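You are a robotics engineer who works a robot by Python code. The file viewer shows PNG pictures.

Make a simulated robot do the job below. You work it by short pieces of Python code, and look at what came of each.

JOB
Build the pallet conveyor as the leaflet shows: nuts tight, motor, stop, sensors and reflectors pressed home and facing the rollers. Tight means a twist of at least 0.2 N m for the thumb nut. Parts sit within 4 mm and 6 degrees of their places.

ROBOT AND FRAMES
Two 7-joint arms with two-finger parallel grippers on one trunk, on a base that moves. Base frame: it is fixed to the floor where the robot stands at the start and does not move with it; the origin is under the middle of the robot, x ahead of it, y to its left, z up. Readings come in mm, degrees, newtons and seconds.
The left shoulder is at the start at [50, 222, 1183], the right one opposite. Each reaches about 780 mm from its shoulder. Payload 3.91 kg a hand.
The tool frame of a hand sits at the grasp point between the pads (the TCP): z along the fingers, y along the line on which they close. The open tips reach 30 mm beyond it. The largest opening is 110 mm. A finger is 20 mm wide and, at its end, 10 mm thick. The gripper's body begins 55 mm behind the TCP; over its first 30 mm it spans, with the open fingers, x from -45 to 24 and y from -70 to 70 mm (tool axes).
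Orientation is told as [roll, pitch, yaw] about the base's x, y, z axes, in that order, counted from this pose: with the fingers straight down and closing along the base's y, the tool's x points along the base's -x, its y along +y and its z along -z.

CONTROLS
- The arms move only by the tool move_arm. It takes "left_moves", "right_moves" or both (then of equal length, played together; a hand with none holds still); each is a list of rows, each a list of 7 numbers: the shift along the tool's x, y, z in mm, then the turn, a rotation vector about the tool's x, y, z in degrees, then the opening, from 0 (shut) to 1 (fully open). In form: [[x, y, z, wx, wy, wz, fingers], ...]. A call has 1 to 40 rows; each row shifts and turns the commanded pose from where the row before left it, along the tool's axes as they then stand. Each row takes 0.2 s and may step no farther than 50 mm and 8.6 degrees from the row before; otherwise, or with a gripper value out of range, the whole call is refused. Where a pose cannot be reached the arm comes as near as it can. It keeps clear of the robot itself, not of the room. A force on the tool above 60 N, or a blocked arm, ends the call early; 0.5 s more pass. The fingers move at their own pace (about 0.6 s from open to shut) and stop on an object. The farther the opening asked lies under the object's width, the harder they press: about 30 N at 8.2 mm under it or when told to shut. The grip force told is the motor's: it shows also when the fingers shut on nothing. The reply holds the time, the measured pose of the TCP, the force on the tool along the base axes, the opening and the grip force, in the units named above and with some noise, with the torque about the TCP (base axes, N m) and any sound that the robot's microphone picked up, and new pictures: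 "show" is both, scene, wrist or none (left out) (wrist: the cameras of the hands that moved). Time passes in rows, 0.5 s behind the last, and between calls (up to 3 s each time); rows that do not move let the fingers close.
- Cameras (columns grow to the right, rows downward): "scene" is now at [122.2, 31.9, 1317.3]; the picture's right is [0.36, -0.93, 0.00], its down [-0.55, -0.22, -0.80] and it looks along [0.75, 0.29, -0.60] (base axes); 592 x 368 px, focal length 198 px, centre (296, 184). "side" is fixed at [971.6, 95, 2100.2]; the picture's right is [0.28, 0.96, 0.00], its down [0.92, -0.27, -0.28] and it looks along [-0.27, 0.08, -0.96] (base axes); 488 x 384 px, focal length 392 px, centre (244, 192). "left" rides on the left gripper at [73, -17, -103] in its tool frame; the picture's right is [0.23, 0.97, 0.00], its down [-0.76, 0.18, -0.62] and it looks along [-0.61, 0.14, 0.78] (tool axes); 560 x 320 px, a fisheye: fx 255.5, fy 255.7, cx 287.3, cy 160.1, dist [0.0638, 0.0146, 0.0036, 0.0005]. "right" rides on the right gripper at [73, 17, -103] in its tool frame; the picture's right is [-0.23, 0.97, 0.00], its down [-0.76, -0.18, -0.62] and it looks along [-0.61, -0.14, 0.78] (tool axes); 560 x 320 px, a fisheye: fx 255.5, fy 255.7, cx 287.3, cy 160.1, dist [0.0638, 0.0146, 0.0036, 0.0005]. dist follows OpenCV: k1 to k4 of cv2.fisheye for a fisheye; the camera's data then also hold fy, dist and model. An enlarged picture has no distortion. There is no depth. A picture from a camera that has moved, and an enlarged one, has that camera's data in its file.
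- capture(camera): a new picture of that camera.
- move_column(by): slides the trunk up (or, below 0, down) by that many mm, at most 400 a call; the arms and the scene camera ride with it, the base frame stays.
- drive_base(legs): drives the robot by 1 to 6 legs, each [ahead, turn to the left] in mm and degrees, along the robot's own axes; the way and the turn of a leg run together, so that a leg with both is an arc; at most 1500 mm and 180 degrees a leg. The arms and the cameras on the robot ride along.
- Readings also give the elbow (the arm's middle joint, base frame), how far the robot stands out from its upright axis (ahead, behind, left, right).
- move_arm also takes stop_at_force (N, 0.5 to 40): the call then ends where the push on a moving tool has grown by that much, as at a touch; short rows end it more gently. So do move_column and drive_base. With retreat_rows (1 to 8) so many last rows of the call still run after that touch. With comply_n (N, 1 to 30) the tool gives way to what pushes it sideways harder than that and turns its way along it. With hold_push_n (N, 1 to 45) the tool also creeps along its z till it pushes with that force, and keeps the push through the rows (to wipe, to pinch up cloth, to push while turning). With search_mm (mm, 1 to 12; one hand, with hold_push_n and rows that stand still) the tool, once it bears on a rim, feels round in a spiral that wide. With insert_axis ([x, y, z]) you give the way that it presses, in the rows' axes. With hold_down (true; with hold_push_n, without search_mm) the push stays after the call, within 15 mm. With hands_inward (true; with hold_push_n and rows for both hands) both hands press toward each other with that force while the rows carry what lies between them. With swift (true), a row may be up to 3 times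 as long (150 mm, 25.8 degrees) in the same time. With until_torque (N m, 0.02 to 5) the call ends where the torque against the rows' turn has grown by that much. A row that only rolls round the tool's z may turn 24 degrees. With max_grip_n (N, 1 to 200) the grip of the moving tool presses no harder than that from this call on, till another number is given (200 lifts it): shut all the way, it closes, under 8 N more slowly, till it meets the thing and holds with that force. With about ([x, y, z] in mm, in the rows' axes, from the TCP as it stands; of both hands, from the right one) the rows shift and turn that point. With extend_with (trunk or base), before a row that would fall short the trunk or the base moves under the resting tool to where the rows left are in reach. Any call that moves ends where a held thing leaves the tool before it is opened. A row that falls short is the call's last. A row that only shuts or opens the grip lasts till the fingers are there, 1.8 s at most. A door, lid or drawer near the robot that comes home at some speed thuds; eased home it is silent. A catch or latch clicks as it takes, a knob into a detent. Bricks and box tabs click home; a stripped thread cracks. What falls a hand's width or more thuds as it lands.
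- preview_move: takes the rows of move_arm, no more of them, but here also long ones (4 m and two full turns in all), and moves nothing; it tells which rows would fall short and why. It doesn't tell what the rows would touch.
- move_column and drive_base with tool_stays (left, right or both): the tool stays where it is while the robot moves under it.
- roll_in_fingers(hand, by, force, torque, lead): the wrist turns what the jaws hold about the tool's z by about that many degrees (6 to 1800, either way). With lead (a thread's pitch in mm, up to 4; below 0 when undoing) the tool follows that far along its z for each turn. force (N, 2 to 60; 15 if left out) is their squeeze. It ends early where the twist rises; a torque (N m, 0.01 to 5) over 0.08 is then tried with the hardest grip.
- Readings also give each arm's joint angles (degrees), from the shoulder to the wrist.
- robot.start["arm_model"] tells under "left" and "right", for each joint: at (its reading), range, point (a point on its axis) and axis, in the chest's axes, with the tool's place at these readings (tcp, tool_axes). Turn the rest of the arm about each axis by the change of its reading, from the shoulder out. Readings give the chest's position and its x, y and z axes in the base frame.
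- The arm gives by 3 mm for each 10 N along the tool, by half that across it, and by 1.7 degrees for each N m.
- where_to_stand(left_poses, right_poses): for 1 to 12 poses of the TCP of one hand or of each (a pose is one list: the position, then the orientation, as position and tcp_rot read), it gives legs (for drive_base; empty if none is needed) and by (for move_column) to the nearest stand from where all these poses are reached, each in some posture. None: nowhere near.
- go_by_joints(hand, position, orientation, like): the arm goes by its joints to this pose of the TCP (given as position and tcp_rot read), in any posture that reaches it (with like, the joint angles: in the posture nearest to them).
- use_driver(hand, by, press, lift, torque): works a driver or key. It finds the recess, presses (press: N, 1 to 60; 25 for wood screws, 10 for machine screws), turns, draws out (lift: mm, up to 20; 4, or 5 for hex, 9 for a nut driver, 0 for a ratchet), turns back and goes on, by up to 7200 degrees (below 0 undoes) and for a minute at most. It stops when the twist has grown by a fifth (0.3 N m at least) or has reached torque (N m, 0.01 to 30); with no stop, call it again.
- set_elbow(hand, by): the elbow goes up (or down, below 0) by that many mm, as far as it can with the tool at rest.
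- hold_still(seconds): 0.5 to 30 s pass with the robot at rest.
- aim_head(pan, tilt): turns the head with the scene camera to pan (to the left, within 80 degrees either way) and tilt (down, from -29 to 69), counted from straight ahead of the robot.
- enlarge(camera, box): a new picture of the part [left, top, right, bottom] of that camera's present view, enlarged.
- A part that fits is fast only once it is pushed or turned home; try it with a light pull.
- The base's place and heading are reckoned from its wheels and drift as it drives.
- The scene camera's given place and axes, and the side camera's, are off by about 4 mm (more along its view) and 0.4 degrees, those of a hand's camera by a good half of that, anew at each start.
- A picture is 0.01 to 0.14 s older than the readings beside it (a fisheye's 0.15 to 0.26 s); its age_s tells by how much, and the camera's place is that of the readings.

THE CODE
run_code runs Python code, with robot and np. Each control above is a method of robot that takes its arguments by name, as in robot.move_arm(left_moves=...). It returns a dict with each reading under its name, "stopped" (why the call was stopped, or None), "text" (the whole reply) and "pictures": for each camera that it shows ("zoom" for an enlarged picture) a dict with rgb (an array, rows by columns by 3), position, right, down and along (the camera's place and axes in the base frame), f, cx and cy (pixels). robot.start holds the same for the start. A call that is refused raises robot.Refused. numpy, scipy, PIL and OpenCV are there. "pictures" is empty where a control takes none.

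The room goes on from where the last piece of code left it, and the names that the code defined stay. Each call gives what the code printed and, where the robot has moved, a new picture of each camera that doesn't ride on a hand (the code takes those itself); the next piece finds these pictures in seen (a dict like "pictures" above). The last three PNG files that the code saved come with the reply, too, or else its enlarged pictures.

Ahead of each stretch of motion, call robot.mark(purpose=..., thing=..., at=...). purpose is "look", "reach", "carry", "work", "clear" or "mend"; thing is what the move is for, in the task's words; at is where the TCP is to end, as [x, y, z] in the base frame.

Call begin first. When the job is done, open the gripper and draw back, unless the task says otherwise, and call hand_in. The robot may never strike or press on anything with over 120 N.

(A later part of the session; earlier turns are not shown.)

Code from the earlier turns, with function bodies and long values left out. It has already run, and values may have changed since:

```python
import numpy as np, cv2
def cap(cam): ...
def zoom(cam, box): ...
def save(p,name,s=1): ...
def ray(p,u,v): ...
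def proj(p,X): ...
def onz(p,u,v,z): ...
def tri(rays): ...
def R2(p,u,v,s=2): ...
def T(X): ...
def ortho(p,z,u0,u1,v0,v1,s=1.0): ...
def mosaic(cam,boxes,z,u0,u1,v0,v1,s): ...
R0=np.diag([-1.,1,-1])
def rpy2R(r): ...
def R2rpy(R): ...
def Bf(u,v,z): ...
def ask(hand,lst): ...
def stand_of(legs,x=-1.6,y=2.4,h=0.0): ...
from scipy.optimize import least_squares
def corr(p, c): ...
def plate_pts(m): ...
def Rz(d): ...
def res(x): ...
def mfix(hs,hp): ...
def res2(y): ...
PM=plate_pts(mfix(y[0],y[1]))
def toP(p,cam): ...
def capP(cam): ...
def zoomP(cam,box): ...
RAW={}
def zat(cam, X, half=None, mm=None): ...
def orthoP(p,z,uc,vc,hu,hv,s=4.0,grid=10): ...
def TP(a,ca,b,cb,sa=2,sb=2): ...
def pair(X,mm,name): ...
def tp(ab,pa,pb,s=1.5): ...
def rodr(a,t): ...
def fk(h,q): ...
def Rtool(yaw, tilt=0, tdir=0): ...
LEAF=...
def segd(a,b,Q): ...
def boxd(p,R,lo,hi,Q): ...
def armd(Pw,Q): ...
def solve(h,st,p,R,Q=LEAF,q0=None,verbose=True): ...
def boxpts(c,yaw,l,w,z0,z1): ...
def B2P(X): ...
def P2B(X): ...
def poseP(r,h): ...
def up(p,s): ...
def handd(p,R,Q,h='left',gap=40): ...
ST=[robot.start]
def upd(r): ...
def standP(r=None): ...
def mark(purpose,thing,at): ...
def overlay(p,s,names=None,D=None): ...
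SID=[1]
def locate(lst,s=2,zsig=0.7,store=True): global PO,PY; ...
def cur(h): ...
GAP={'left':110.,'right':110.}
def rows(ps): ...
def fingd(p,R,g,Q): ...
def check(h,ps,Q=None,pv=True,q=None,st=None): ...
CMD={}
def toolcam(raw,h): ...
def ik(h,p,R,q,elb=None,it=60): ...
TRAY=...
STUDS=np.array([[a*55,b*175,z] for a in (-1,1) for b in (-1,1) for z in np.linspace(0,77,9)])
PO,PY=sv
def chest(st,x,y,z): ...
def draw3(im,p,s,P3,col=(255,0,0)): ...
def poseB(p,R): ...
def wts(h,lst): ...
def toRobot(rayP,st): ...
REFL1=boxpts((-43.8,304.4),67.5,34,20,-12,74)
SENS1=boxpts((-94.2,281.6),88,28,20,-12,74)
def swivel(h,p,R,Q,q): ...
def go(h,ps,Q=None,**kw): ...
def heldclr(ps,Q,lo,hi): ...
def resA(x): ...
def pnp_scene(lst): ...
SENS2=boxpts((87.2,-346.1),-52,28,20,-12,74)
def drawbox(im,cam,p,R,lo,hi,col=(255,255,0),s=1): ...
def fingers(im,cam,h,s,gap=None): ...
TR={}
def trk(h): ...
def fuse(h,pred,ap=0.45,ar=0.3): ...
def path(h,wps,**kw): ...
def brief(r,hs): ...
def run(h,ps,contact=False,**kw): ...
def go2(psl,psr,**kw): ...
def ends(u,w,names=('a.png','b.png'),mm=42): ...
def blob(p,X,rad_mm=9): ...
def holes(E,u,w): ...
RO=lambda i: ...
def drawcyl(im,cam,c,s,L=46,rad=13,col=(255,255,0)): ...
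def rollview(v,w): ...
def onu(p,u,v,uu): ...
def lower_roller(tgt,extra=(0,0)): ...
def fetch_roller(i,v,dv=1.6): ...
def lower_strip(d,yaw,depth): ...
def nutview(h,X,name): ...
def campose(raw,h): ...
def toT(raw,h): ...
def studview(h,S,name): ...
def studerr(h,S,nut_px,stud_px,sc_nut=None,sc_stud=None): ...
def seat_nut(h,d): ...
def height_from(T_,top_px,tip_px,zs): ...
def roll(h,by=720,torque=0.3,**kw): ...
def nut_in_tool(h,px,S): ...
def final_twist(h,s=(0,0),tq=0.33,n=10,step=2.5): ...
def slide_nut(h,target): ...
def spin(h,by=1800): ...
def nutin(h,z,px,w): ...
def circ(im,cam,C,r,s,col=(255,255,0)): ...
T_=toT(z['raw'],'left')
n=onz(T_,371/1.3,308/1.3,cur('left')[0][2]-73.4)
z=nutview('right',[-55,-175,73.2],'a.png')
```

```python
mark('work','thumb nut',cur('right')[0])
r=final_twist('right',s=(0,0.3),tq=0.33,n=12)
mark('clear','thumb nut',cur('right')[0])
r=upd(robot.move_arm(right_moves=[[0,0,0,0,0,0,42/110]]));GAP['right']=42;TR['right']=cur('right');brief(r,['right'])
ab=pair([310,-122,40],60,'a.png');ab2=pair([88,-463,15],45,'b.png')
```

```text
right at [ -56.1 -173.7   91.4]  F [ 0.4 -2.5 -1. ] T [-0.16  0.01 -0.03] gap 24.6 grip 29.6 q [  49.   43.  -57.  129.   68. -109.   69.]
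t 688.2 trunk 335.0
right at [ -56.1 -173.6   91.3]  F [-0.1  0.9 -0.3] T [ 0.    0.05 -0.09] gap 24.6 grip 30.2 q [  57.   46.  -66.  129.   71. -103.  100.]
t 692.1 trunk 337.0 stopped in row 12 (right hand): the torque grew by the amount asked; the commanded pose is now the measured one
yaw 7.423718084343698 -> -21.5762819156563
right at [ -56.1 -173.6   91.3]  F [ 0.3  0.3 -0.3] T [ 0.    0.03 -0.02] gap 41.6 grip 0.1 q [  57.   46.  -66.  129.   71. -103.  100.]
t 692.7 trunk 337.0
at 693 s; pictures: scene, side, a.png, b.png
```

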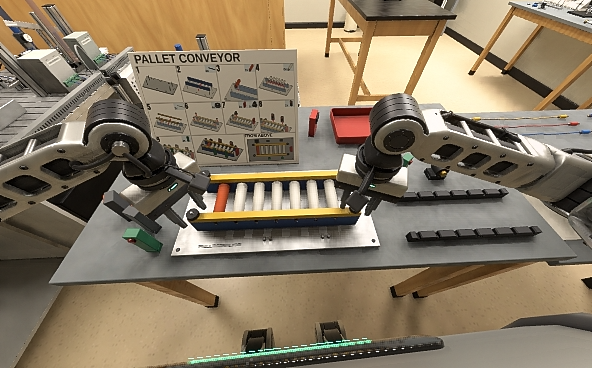

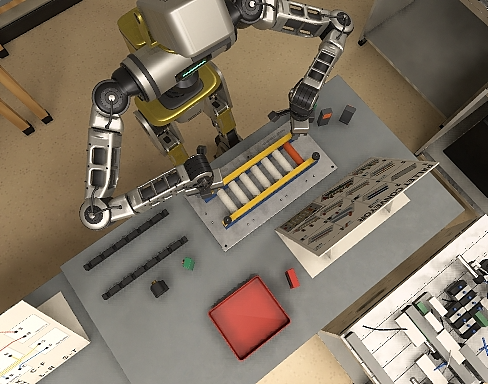

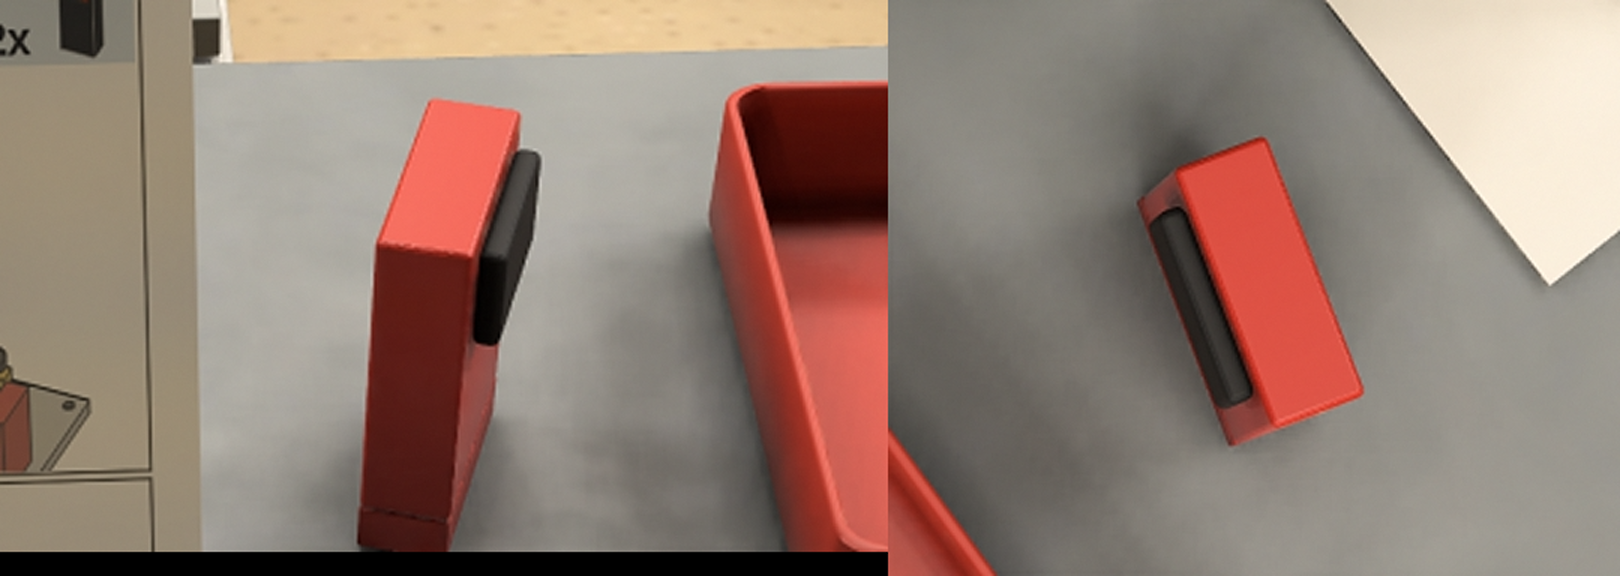

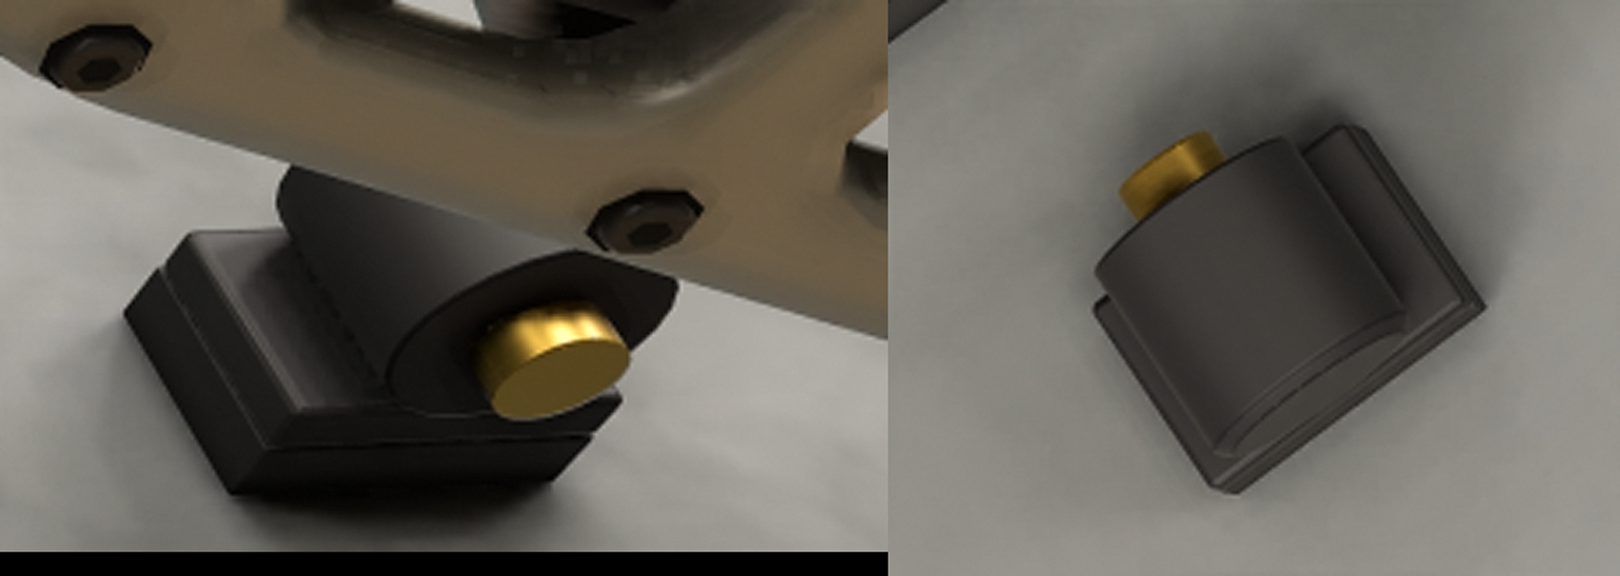

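```python
C=[tp(ab,a,b) for a,b in (((473,253),(1177,171)),((377,243),(1267,138)),((431,99),(1363,392)),((521,110),(1274,428)))]
for c in C: print(c)
C=np.array([c[0] for c in C]);ZS=C[:,2].mean()
Cs=np.array([onz(ab[1],x/1.5-592,y/1.5,ZS) for x,y in ((1177,171),(1267,138),(1363,392),(1274,428))])
SC=C.mean(0);d=(Cs[2]-Cs[1]+Cs[3]-Cs[0])/2;print('stop',SC,np.degrees(np.arctan2(d[1],d[0])),np.linalg.norm(d),np.linalg.norm(Cs[1]-Cs[0]))
d=(C[2]-C[1]+C[3]-C[0])/2;print(np.degrees(np.arctan2(d[1],d[0])))
# motor: bottom corners
sb=[onz(ab2[0],x/1.5,y/1.5,-12) for x,y in ((124,313),(232,494),(552,482))];print(sb)
sd=[onz(ab2[1],x/1.5-592,y/1.5,-12) for x,y in ((1487,306),(1235,494))];print(sd)
print(tp(ab2,(191,233),(1461,300)),tp(ab2,(299,410),(1340,131)))
print([ (j['range']) for j in robot.start['arm_model']['right']['joints']] if 'joints' in robot.start['arm_model']['right'] else robot.start['arm_model']['right'])
```

```text
(array([ 282.32, -123.38,   64.67]), 0.3)
(array([ 288.04, -104.76,   63.7 ]), 0.3)
(array([ 338.1 , -120.66,   64.02]), 0.2)
(array([ 332.94, -139.06,   64.11]), 0.2)
stop [ 310.35 -121.96   64.13] -17.570589498532023 52.768365019351215 19.370223271327717
-17.41337780250195
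[array([ 106.43, -440.66,  -12.  ]), array([  73.18, -440.99,  -12.  ]), array([  73.15, -486.26,  -12.  ])]
[array([ 105.97, -440.24,  -12.  ]), array([ 106.12, -486.31,  -12.  ])]
(array([ 105.59, -440.66,    5.86]), 0.1) (array([  73.82, -441.48,    5.21]), 0.2)
{'at': [91.94, 33.9, -60.6, 120.3, -72.0, 115.06, -89.14], 'range': [[-66.0, 170.0], [-23.0, 147.0], [-147.0, 147.0], [2.0, 144.0], [-164.0, 164.0], [-115.0, 115.0], [-172.0, 172.0]], 'point': [[50.0, -157.8, 0.0], [50.0, -222.2, 0.0], [124.1, -272.0, 2.5], [306.2, -373.8, 18.5], [324.1, -292.6, 63.1], [321.4, -115.2, 146.1], [321.4, -115.2, 91.1]], 'axis': [[0.0, -1.0, 0.0], [0.0338, 0.0, -0.9994], [0.8295, -0.5578, 0.0281], [-0.3031, -0.4075, 0.8614], [-0.0136, 0.9057, 0.4236], [-0.9999, -0.0149, -0.0001], [0.0001, 0.0, -1.0]], 'slides': [False, False, False, False, False, False, False], 'tcp': [321.4, -115.2, -43.9], 'tool_axes': [[-1.0, 0.0001, -0.0001], [0.0001, 1.0, 0.0], [0.0001, 0.0, -1.0]]}
at 693 s; pictures: none, as the robot has not moved
```

```python
STOPC=np.array([310.35,-121.96,64.0]);STOPA=-17.5;MOTC=np.array([89.7,-463.4,-12]);
abR1=pair([-43.8,304.4,60],42,'a.png');abR2=pair([-6,372,60],42,'b.png');abS2=pair([87.2,-346,60],42,'c.png')
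```

```text
at 693 s; pictures: a.png, b.png, c.png
```

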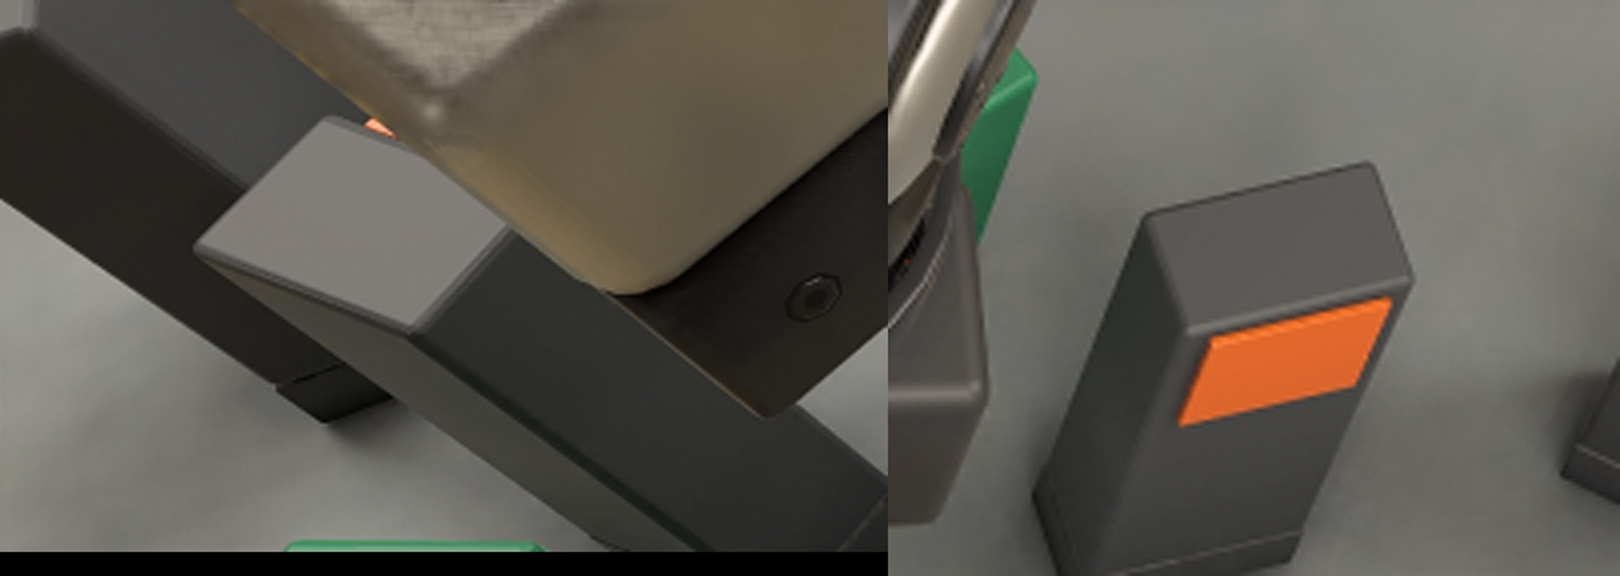

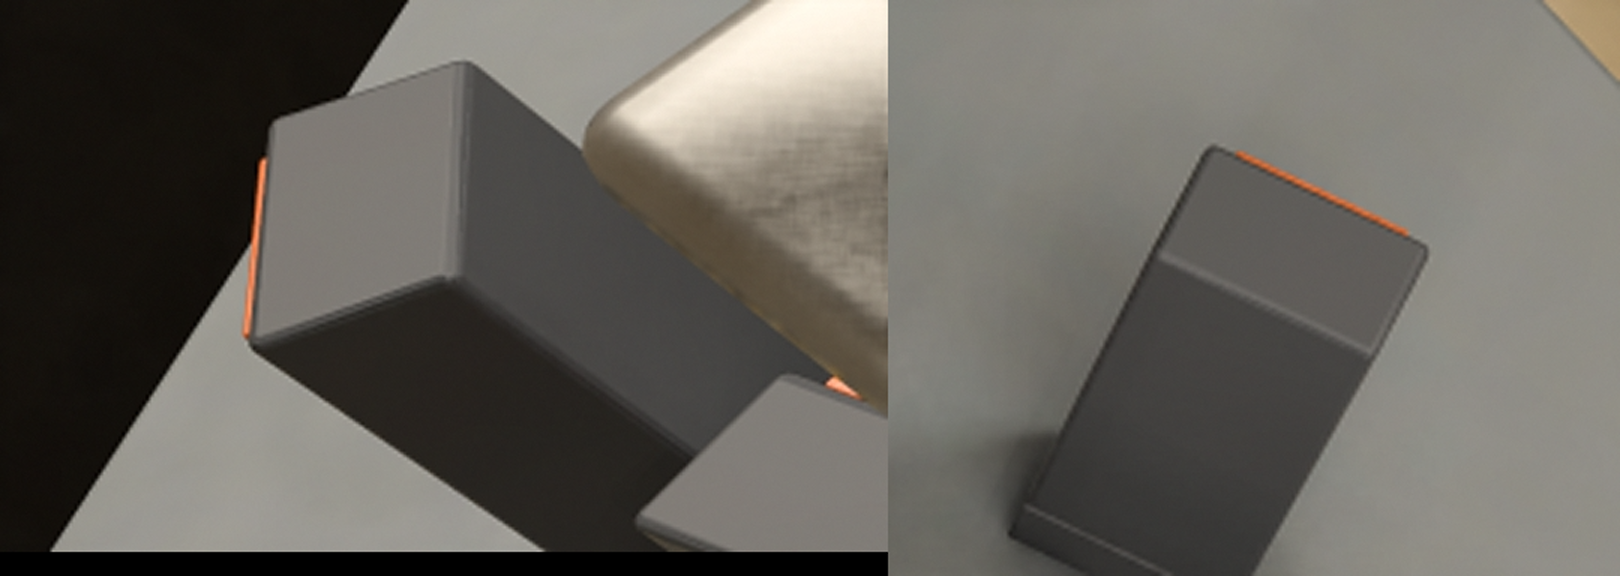

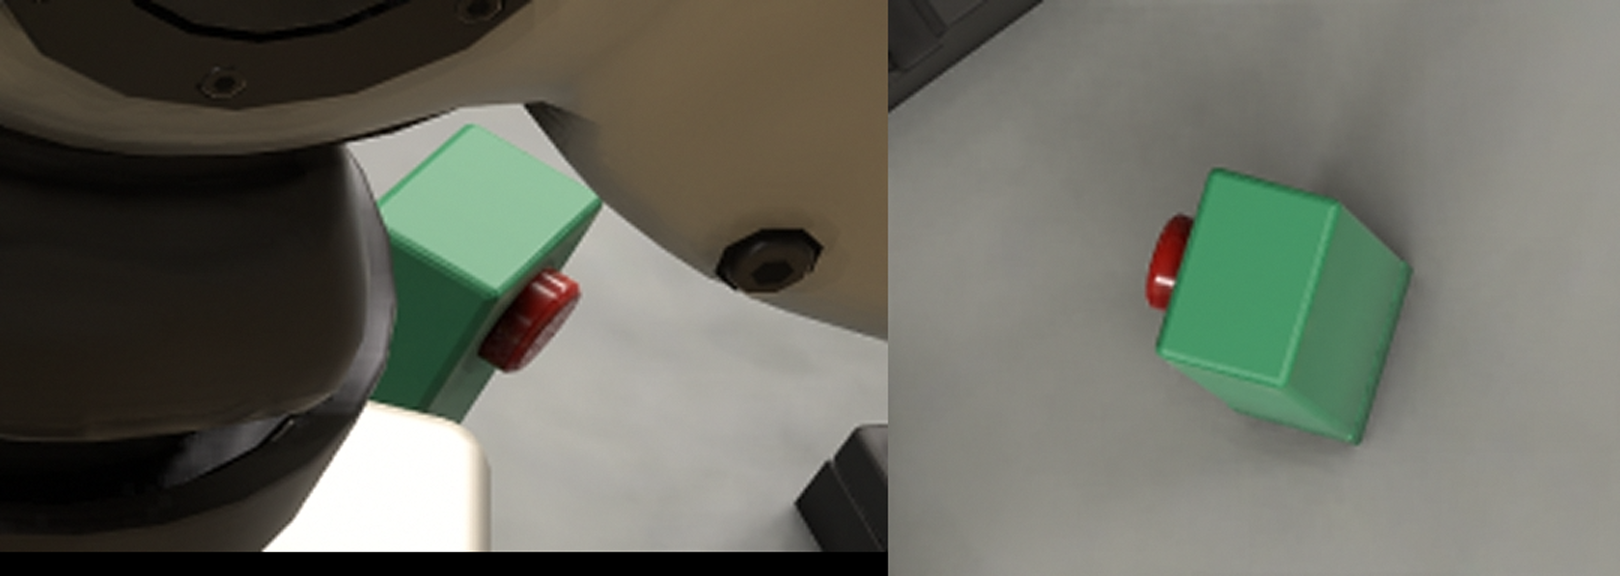

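```python
def rect(cam,px,z,off=592,s=1.5):
    C=np.array([onz(cam,x/s-off,y/s,z) for x,y in px]);d=(C[1]-C[0]+C[2]-C[3])/2;e=(C[3]-C[0]+C[2]-C[1])/2
    print('centre',C.mean(0),'axis %.1f len %.1f wid %.1f'%(np.degrees(np.arctan2(d[1],d[0])),np.linalg.norm(d),np.linalg.norm(e)));return C.mean(0)
R1C=rect(abR1[1],((1143,214),(1371,160),(1414,283),(1186,338)),74)
R2C=rect(abR2[1],((1209,143),(1431,246),(1374,357),(1152,255)),74)
rect(abR2[0],((249,343),(272,120),(470,58),(455,281)),74,off=0)
S2C=rect(abS2[1],((1213,167),(1156,352),(1285,389),(1340,203)),74)
print(tp(abR2,(455,281),(1152,255)),tp(abS2,(495,297),(1213,167)))
st2=standP()+[72*np.cos(np.radians(2.3)),72*np.sin(np.radians(2.3)),0,0]
q0=np.array(ST[0]['right_joint angles'])
Qs=np.vstack([LEAF,TRAY])
for tilt in (12,):
    R=Rtool(72.5,tilt,-107.5);print('pick');solve('right',st2,[310.35,-121.96,55],R,Qs,q0=np.array([63,11,-67,40,60,-90,-60]))
    R=Rtool(-90,tilt,90);print('place');solve('right',st2,[0,-212,67],R,Qs,q0=np.array([63,40,-67,120,70,-100,140]))
print('motor');solve('right',st2,[89.7,-463.4,23],Rtool(0),Qs,q0=np.array([63,40,-67,90,70,-100,10]));solve('right',st2,[92,135,35],Rtool(0),Qs,q0=np.array([63,10,-67,60,70,-100,60]))
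```

```text
centre [-43.75 304.55  74.  ] axis 67.8 len 33.0 wid 19.5
centre [ -3.84 372.71  74.  ] axis 25.0 len 33.4 wid 19.4
centre [ -4.14 372.12  74.  ] axis 24.1 len 32.9 wid 19.2
centre [  87.17 -345.77   74.  ] axis -51.6 len 27.2 wid 19.3
(array([-15.05, 357.34,  73.13]), 0.0) (array([  71.  , -341.05,   73.72]), 0.1)
pick
  hand clr 34 dist 567
    q [ 82.  12. -97.  38. 100. -70. -46.] elbow [  41. -280.  295.] clr 48
    q [  94.    6. -137.   38.  142.  -59.  -53.] elbow [  46. -256.  342.] clr 48
    q [ 72.  10. -66.  38.  72. -81. -46.] elbow [  34. -274.  256.] clr 48
place
  hand clr 178 dist 277
    q [  62.   49.  -80.  131.   68. -105.  172.] elbow [ -57. -455.  243.] clr 239
    q [  62.   49.  -80.  131.   68. -105.  172.] elbow [ -57. -455.  243.] clr 239
    q [  51.   47.  -67.  131.   63. -113.  168.] elbow [ -72. -448.  206.] clr 239
motor
  hand clr 125 dist 422
    q [ 116.   73. -147.   96.   95.  -58.   20.] elbow [-147. -528.  365.] clr 202
    q [ 116.   73. -147.   96.   95.  -58.   20.] elbow [-147. -528.  365.] clr 202
    q [   9.   51.    1.   96.   52. -104.    7.] elbow [-193. -480.  156.] clr 202
  hand clr 66 dist 529
    q [ 78. -16. -97.  59.  82. -81.  79.] elbow [  17. -139.  275.] clr 124
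    q [  95.  -22. -124.   59.  115.  -62.   76.] elbow [  12. -112.  351.] clr 124
    q [ 65. -16. -79.  59.  61. -92.  75.] elbow [  -0. -139.  224.] clr 124
at 693 s; pictures: none, as the robot has not moved
```

```python
REFL2=boxpts((-4,372.4),24.5,34,20,-12,74)
Qall=np.vstack([LEAF,STUDS,SENS1,SENS2,REFL1,REFL2])
hd=np.radians(standP()[2]);DR=75*np.array([np.cos(hd),np.sin(hd),0])
pl,Rl=trk('left');pr,Rr=trk('right')
tl=np.r_[R1C[:2],145]-DR;tr=np.r_[MOTC[:2],95]-DR
psl=path('left',[(pl+[0,0,52],Rl,44),(tl,Rtool(-22.2),56)],blend=35,gap0=40)
psr=path('right',[(pr+[0,0,52],Rr,44),(tr+[-5,60,25],Rtool(-3),62),(tr,Rtool(0),68)],blend=35,gap0=42,vmax=40)
check('left',psl,Qall,pv=False);check('right',psr,Qall,pv=False)
print([ (p.round(0).tolist()) for p,R,g in psl][:6],[ (p.round(0).tolist()) for p,R,g in psr][:6])
mark('reach','motor',tr)
go2(psl,psr)
```

```text
left 13 rows; ik err 0.0; clr arm 147@0 hand 85@0 fing 18@0 q end [  54.   91.  -54.  138.  -90.   89. -158.] elbow [-338.  489.  340.] q7 rng -158.0 -59.0
right 12 rows; ik err 0.0; clr arm 163@0 hand 81@0 fing 20@0 q end [ 51.  82. -57. 101.  84. -85.  20.] elbow [-262. -544.  311.] q7 rng 20.0 102.0
[[-57.0, 177.0, 92.0], [-57.0, 177.0, 107.0], [-59.0, 181.0, 134.0], [-65.0, 194.0, 142.0], [-72.0, 206.0, 144.0], [-78.0, 219.0, 145.0]] [[-56.0, -174.0, 91.0], [-56.0, -174.0, 103.0], [-56.0, -175.0, 128.0], [-47.0, -206.0, 140.0], [-37.0, -241.0, 137.0], [-27.0, -276.0, 133.0]]
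left at [-117.7  300.2  144.3]  err [ 0.9 -1.3 -0.7] [-0.17 -0.15 -0.18] F [-0.7  0.1  0.4] T [0.02 0.   0.03] gap 55.4 grip 0.0 q [  57.   89.  -57.  136.  -91.   90. -158.]
right at [  15.3 -470.    95.9]  err [ 0.5 -3.6  0.9] [0.2  0.1  0.12] F [-0.3  0.5  0.1] T [-0.02 -0.02  0.  ] gap 67.7 grip 0.0 q [ 55.  82. -61.  99.  85. -85.  19.]
t 695.9 trunk 337.0
at 696 s; pictures: scene, side
```

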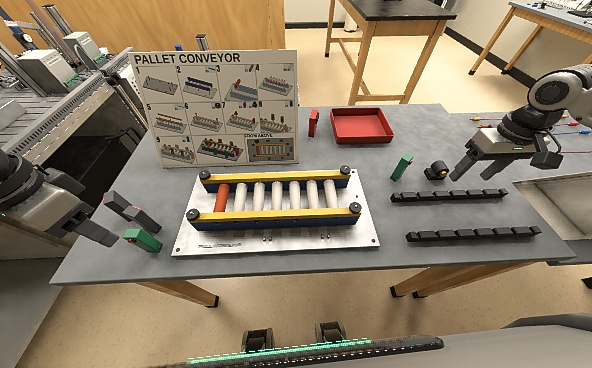

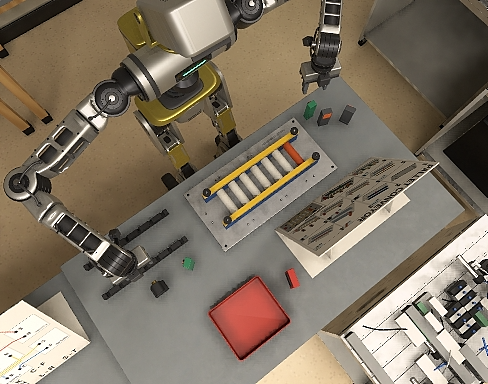

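```python
mark('reach','motor',np.r_[MOTC[:2],95])
r=upd(robot.drive_base(legs=[[75,0]]));CMD.clear()
for h in ('left','right'): TR[h]=cur(h)
brief(r,['left','right']);print(standP())
print(type(SID),SID)
LZ={}
def locviews(keys,mm=22):
    ims=[]
    for k in keys:
        z=zat('scene',PM[k],mm=mm);LZ[k]=z;im=z['rgb'].copy();u,v=proj(z,PM[k]);cv2.drawMarker(im,(int(u),int(v)),(255,0,0),cv2.MARKER_CROSS,9,1);cv2.putText(im,k,(5,20),0,0.7,(255,0,0),2)
        c=np.zeros((368,592,3),np.uint8);c[:im.shape[0],:im.shape[1]]=im[:368,:592];ims.append(c)
    while len(ims)%2: ims.append(ims[0]*0)
    save(np.vstack([np.hstack(ims[i:i+2]) for i in range(0,len(ims),2)]),'a.png')
locviews(['bNL','bNR','sFLtop','sFRtop','sNLtop','sNRtop'])
```

```text
left at [-42.4 303.4 145.7]  F [ 0.5 -0.  -0.8] T [ 0.   -0.02 -0.02] gap 55.4 grip 0.1 q [  57.   89.  -57.  136.  -91.   90. -158.]
right at [  90.1 -466.2   96.9]  F [-0.5  0.2 -0.1] T [-0.03  0.01  0.03] gap 67.7 grip 0.1 q [ 55.  82. -61.  99.  84. -85.  19.]
t 697.2 trunk 337.0
[-316.15  -28.17    2.52  336.65]
<class 'list'> [4]
at 697 s; pictures: scene, side, a.png
```

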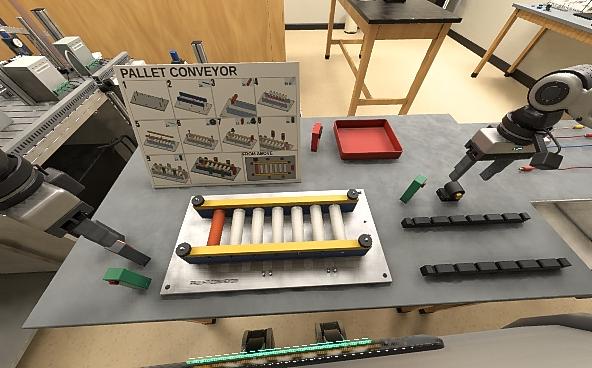

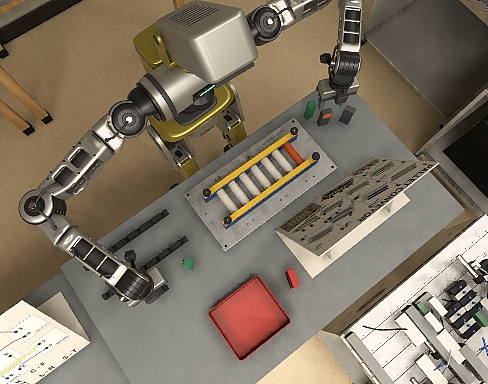

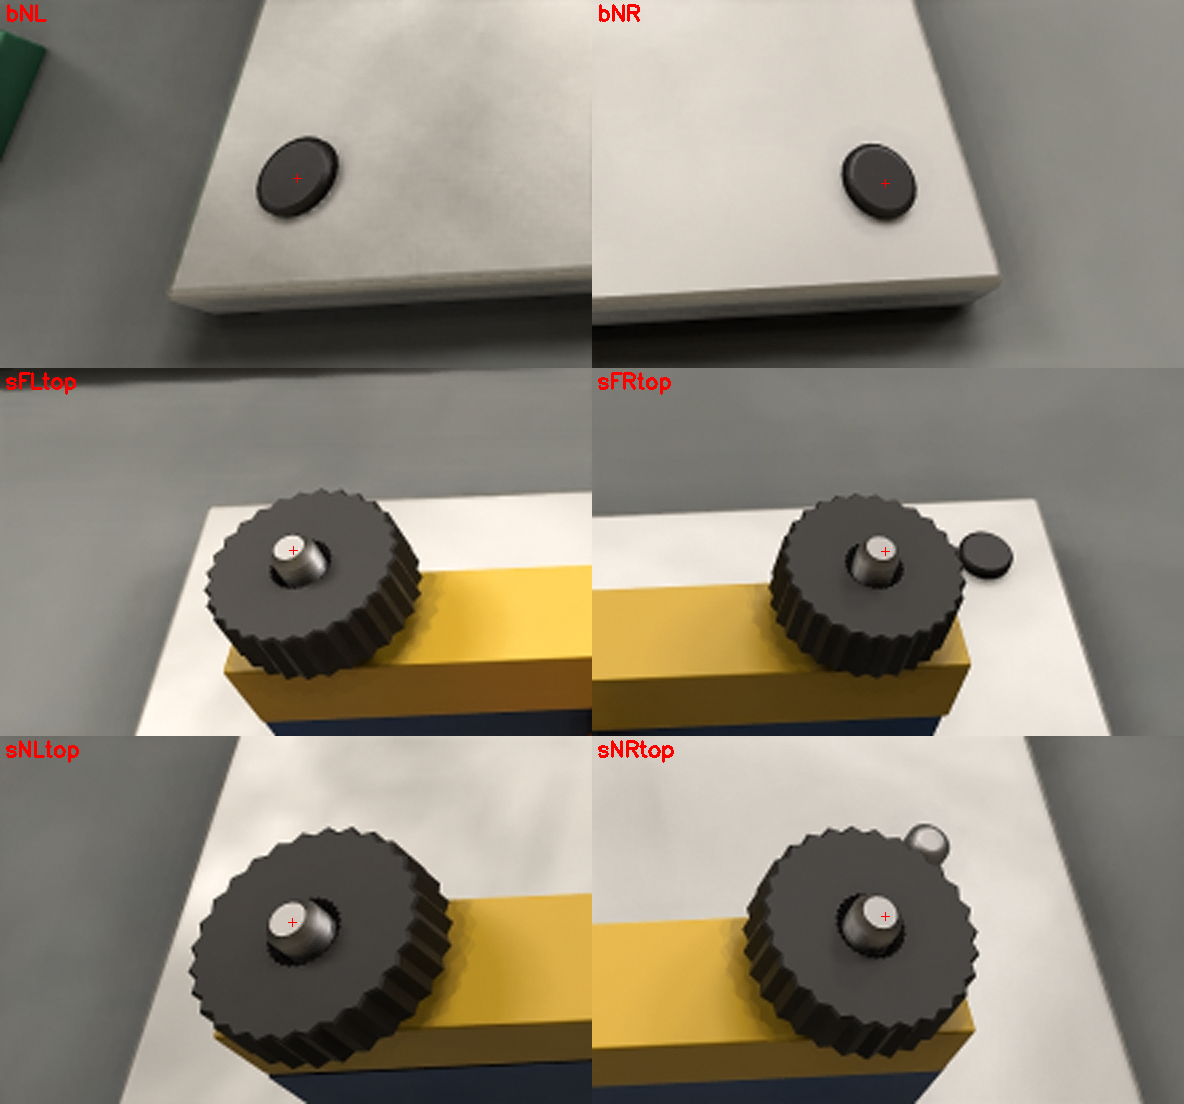

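```python
def locpx(d):
    keys=list(d);lst=[]
    for i,k in enumerate(keys):
        x,y=d[k];lst.append((k,'scene',LZ[k]['raw'],x%592,y%368))
    old={h:(P2B(TR[h][0]),Rz(PY)@TR[h][1]) for h in TR}
    SID[0]+=1;locate(lst,s=1)
    for h in old: TR[h]=(B2P(old[h][0]),Rz(PY).T@old[h][1])
    RAW.clear()
locpx({'bNL':(297,177),'bNR':(879,181),'sFLtop':(289,547),'sFRtop':(880,549),'sNLtop':(287,919),'sNRtop':(880,912)})
def partview(h,c,yaw,lo,hi,name,mm=60,zc=None):
    c=np.array(c,float);z=zat(h,c+[0,0,(lo[2]+hi[2])/2 if zc is None else zc],mm=mm);im=up(z,1.5);fingers(im,z,h,1.5)
    drawbox(im,z,c,Rz(yaw),lo,hi,(255,255,0),1.5);save(im,name);return z
z=partview('right',MOTC,0,(-16.5,-23,0),(16.5,23,17.5),'a.png',mm=65)
print(cur('right'),ST[0]['chest position'],ST[0]['robot x, y, heading'])
```

```text
plate [597.47 283.47 863.12  23.9 ] change [ 0.18  0.75 -0.03  0.02] rms px 1.15 max 2.56
(array([  89.5 , -466.84,   96.88]), array([[-1.,  0.,  0.],
       [ 0.,  1., -0.],
       [-0.,  0., -1.]])) [322.7, 127.6, 1199.8] [319.6, 129.0, 26.4]
at 697 s; pictures: a.png
```

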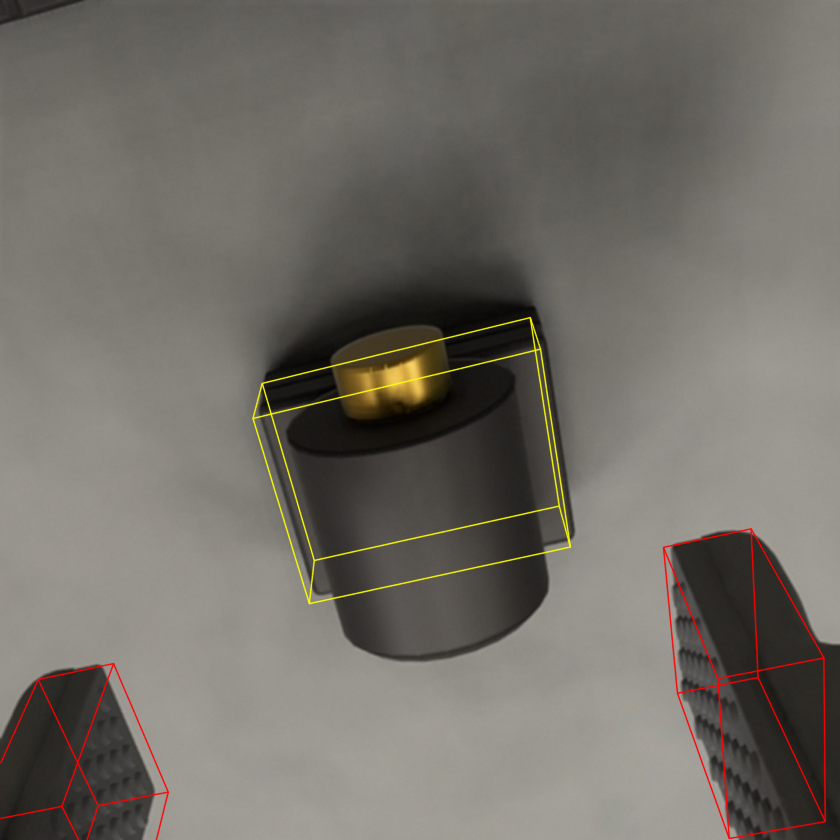

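```python
g=np.array([88.8,-463.4,23.5]);R=Rtool(0)
ps=path('right',[(g+[0,0,35],R,66),(g,R,60)],blend=20,gap0=68,vmax=30)
ps+=[(g,R,60),(g,R,0),(g,R,0)]
mark('reach','motor',g)
go('right',ps)
z=partview('right',MOTC,0,(-16.5,-23,0),(16.5,23,17.5),'a.png',mm=55)
```

```text
right at [  90.9 -464.1   20.6]  err [ 2.1 -0.7 -2.9] [ 0.1 -0.2 -0.2] F [ 0.3 -0.   0. ] T [0.   0.05 0.  ] gap 45.8 grip 30.0 q [ 48.  78. -65.  95.  80. -74.  19.]
t 699.3 trunk 337.0
at 699 s; pictures: scene, side, a.png
```

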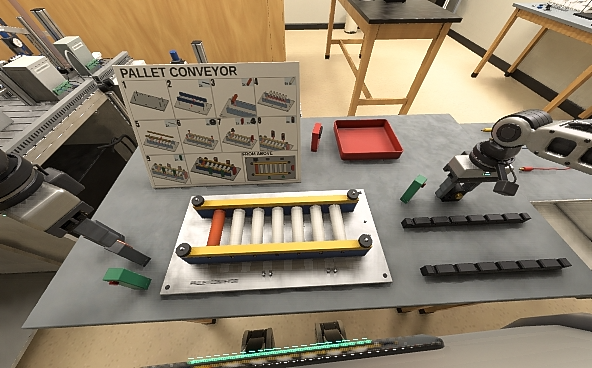

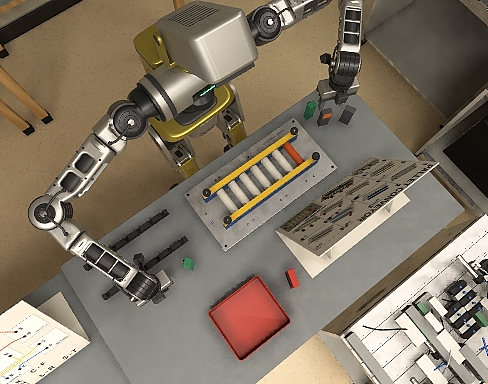

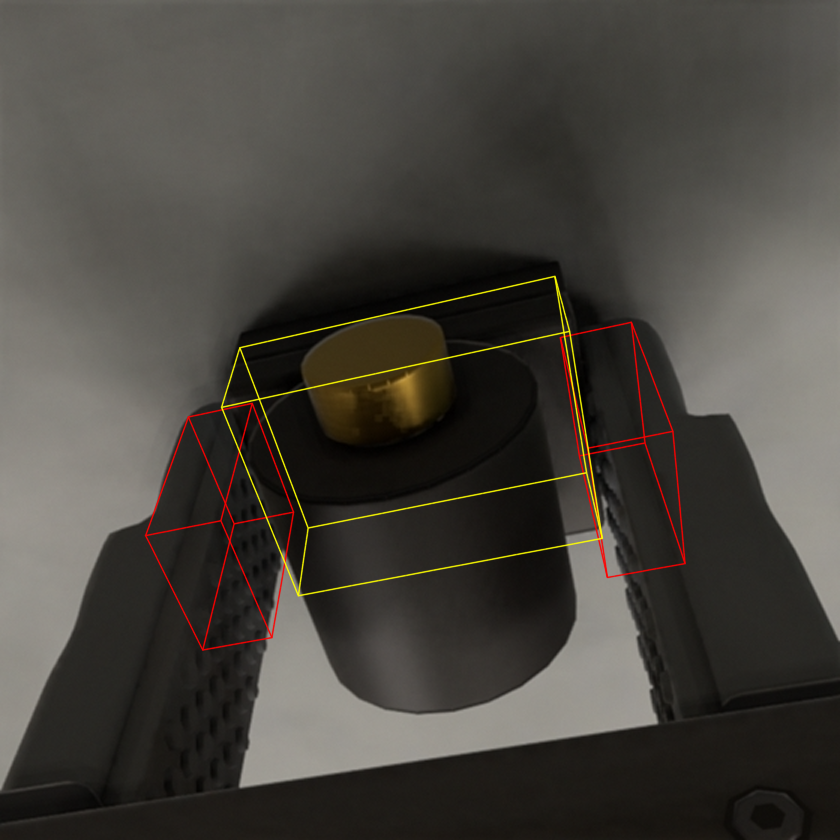

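```python
MOFF=cur('right')[0][2]+12
p0,R=trk('right');R=Rtool(0)
hv=np.array([94.9,135,MOFF+56])
ps=path('right',[(np.r_[p0[:2],140],R,0),(np.r_[97,60,135],R,0),(hv+[0,0,22],R,0),(hv,R,0)],blend=40,gap0=0,vmax=46)
check('right',ps,Qall,pv=False);print(heldclr(ps,Qall,(-20,-23,-20),(28,23,34)))
mark('carry','motor',hv)
go('right',ps)
def pinview(h,pins,name,mm=55,zc=20,s=1.6):
    c=np.mean([PM[k] for k in pins],0);z=zat(h,np.r_[c[:2],zc],mm=mm);im=up(z,s)
    for k in pins: circ(im,z,PM[k],2.3,s,(255,0,0))
    save(im,name);return z
z=pinview('right',['m1','m2'],'a.png')
ab=pair([92,135,30],50,'b.png')
```

```text
right 19 rows; ik err 0.0; clr arm 122@12 hand 44@0 fing 35@5 q end [ 72. -15. -77.  62.  66. -97.  76.] elbow [   8. -139.  253.] q7 rng 19.0 80.0
[77, 77, 77, 77, 58, 32, 31, 31, 55, 34, 28, 37, 73, 92, 91, 90, 66, 35, 21, 21]
right at [ 92.2 138.6  89.2]  err [-2.7  3.6  0.6] [0.4 0.  0.3] F [ 1.1 -0.5 -1.4] T [-0.04 -0.02 -0.01] gap 45.8 grip 30.1 q [ 77. -15. -84.  62.  75. -92.  78.]
t 703.6 trunk 336.0
at 704 s; pictures: scene, side, a.png, b.png
```

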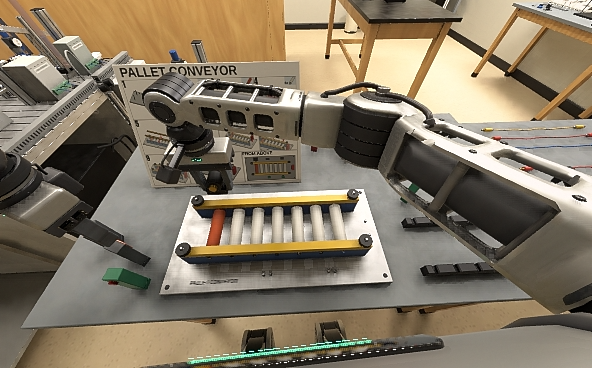

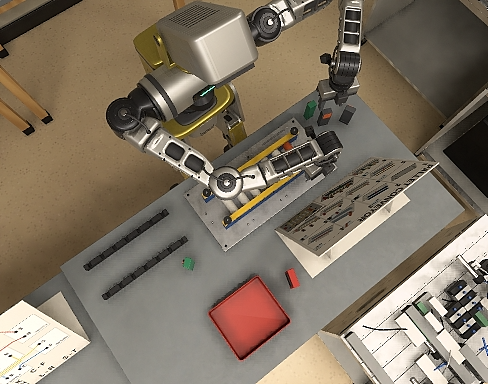

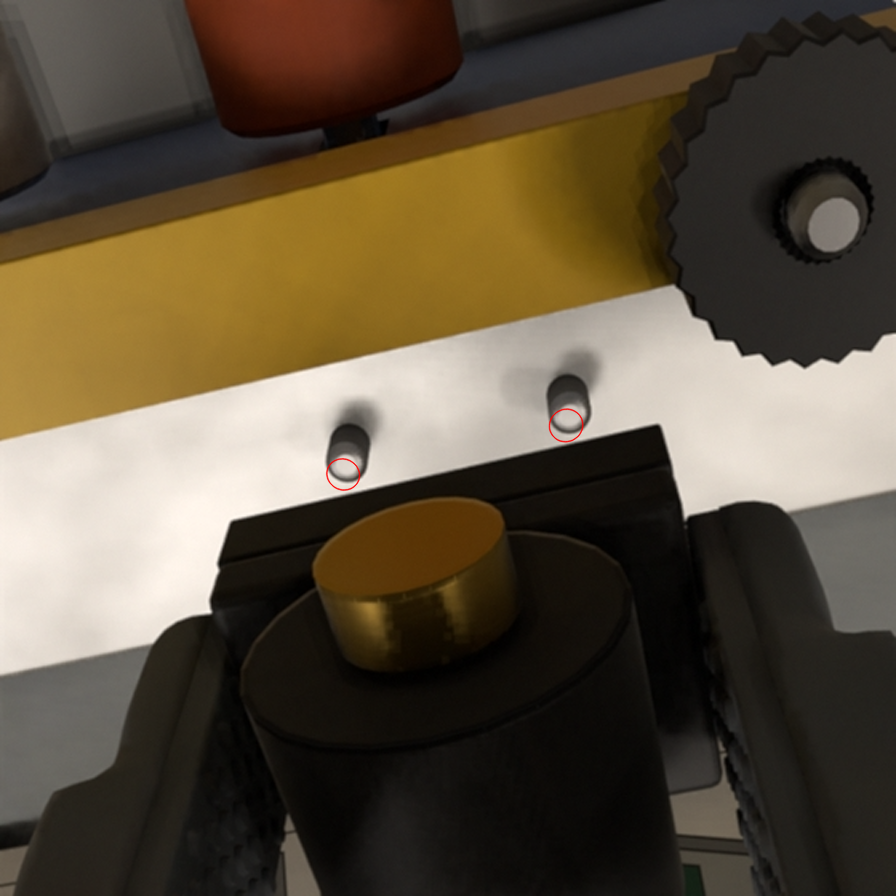

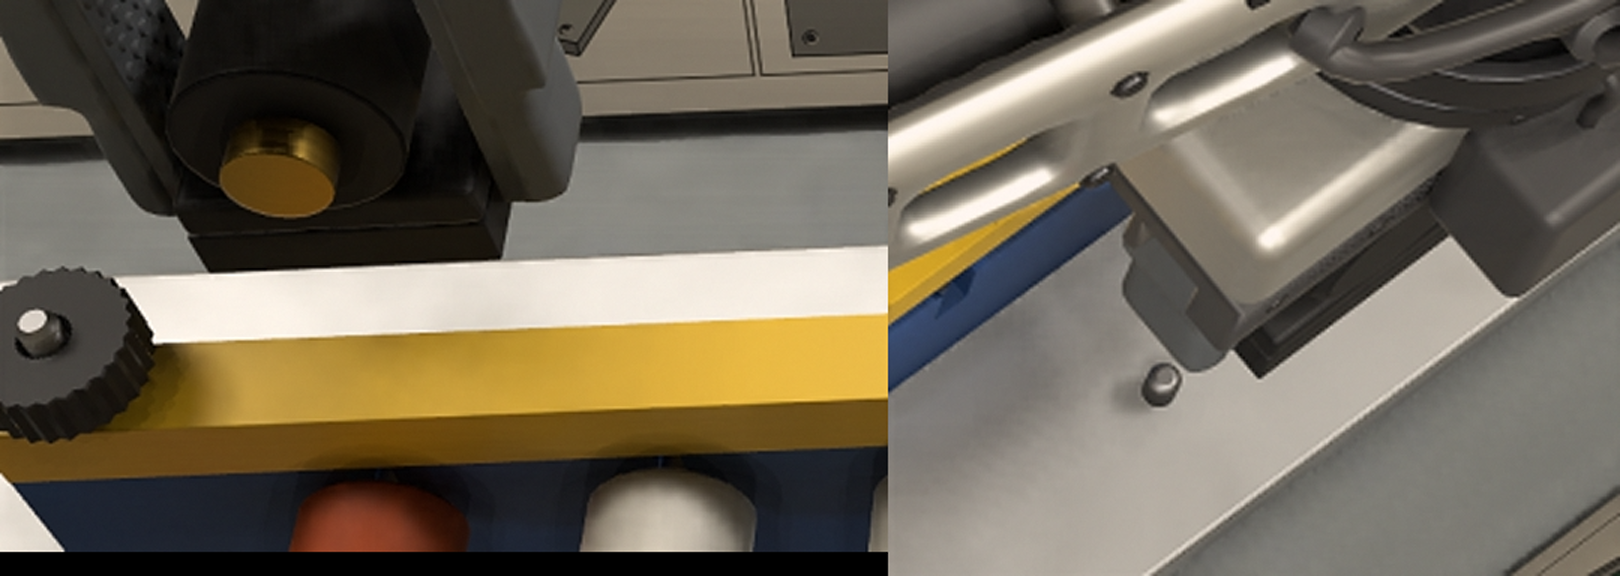

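```python
def fitpart(obs,x0,prior=None):
    # obs: (cam, local point, u, v); x = centre of the bottom, yaw
    def f(x):
        R=Rz(x[3]);r=[]
        for cam,L,u,v in obs:
            X=x[:3]+R@np.array(L,float);sc=cam['f']/np.linalg.norm(X-cam['position']);r+=list((proj(cam,X)-(u,v))/sc/0.25)
        if prior: r+=[(x[i]-m)/s for i,m,s in prior]
        return np.array(r)
    o=least_squares(f,np.array(x0,float));print('fit',o.x.round(2),'res',(o.fun*.25).round(2));return o.x
a,b=ab
xm=fitpart([(a,(-16.5,23,0),212/1.5,272/1.5),(a,(-16.5,-23,0),502/1.5,259/1.5),(b,(16.5,-23,0),1259/1.5-592,379/1.5)],[90,138,56,0])
T_=toT(z['raw'],'right');m,Rm=cur('right')
c1=onz(T_,231/1.6,521/1.6,MOFF);c2=onz(T_,660/1.6,424/1.6,MOFF);print(c1,c2,np.linalg.norm(c1-c2))
p1=onz(T_,346/1.6,468/1.6,m[2]-7.2);p2=onz(T_,568/1.6,419/1.6,m[2]-7.2);print(p1,p2,np.linalg.norm(p1-p2))
print('centre',(c1+c2)/2-[16.5,0,0],'pins',(p1+p2)/2,'yaw',np.degrees(np.arctan2(*(c2-c1)[:2])),np.degrees(np.arctan2(*(p2-p1)[:2])))
print('world',m+Rm@((c1+c2)/2-[16.5,0,0]),m+Rm@((p1+p2)/2), trk('right')[0])
print(onz(a,33/1.5,320/1.5,76.4),onz(b,1163/1.5-592,376/1.5,7.2),m+Rm@onz(T_,834/1.6,224/1.6,m[2]-76.4))
```

```text
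fit [ 92.96 137.87  57.15   0.83] res [-0.47  0.19  0.12 -0.2  -0.25  0.33]
[ 18.78 -22.76  32.58] [18.91 22.98 32.58] 45.73465354834954
[  2.41 -18.85  81.98] [ 2.24 12.88 81.98] 31.731015535633603
centre [ 2.35  0.11 32.58] pins [ 2.32 -2.98 81.98] yaw 0.16499759226430089 -0.2957854182591302
world [ 89.82 138.89  56.6 ] [ 89.85 136.15   7.18] [ 93.67 136.61  88.85]
[ 55.23 175.33  76.4 ] [ 91.41 119.37   7.2 ] [ 52.02 176.3   76.66]
at 704 s; pictures: none, as the robot has not moved
```

```python
tgt=np.array([91.4,135.65]);p0,Rc=trk('right');Rm=cur('right')[1]
Rn=Rz(-0.55)@Rz(R2rpy(Rm)[2])@R0
g=np.r_[tgt,MOFF+12.5]
ps=path('right',[(g+[0,0,18],Rn,0),(g,Rn,0)],blend=10,gap0=0,vmax=20)
mark('carry','motor',np.r_[tgt,MOFF])
go('right',ps)
ab=pair([92,135,20],45,'b.png');z=pinview('right',['m1','m2'],'a.png')
```

```text
right at [ 90.8 135.1  46.9]  err [-0.6 -0.5  1.8] [-0.2   0.    0.05] F [-0.4 -0.  -1.6] T [0.   0.01 0.  ] gap 45.8 grip 29.9 q [ 72. -16. -87.  60.  72. -88.  78.]
t 705.0 trunk 336.0
at 705 s; pictures: scene, side, b.png, a.png
```

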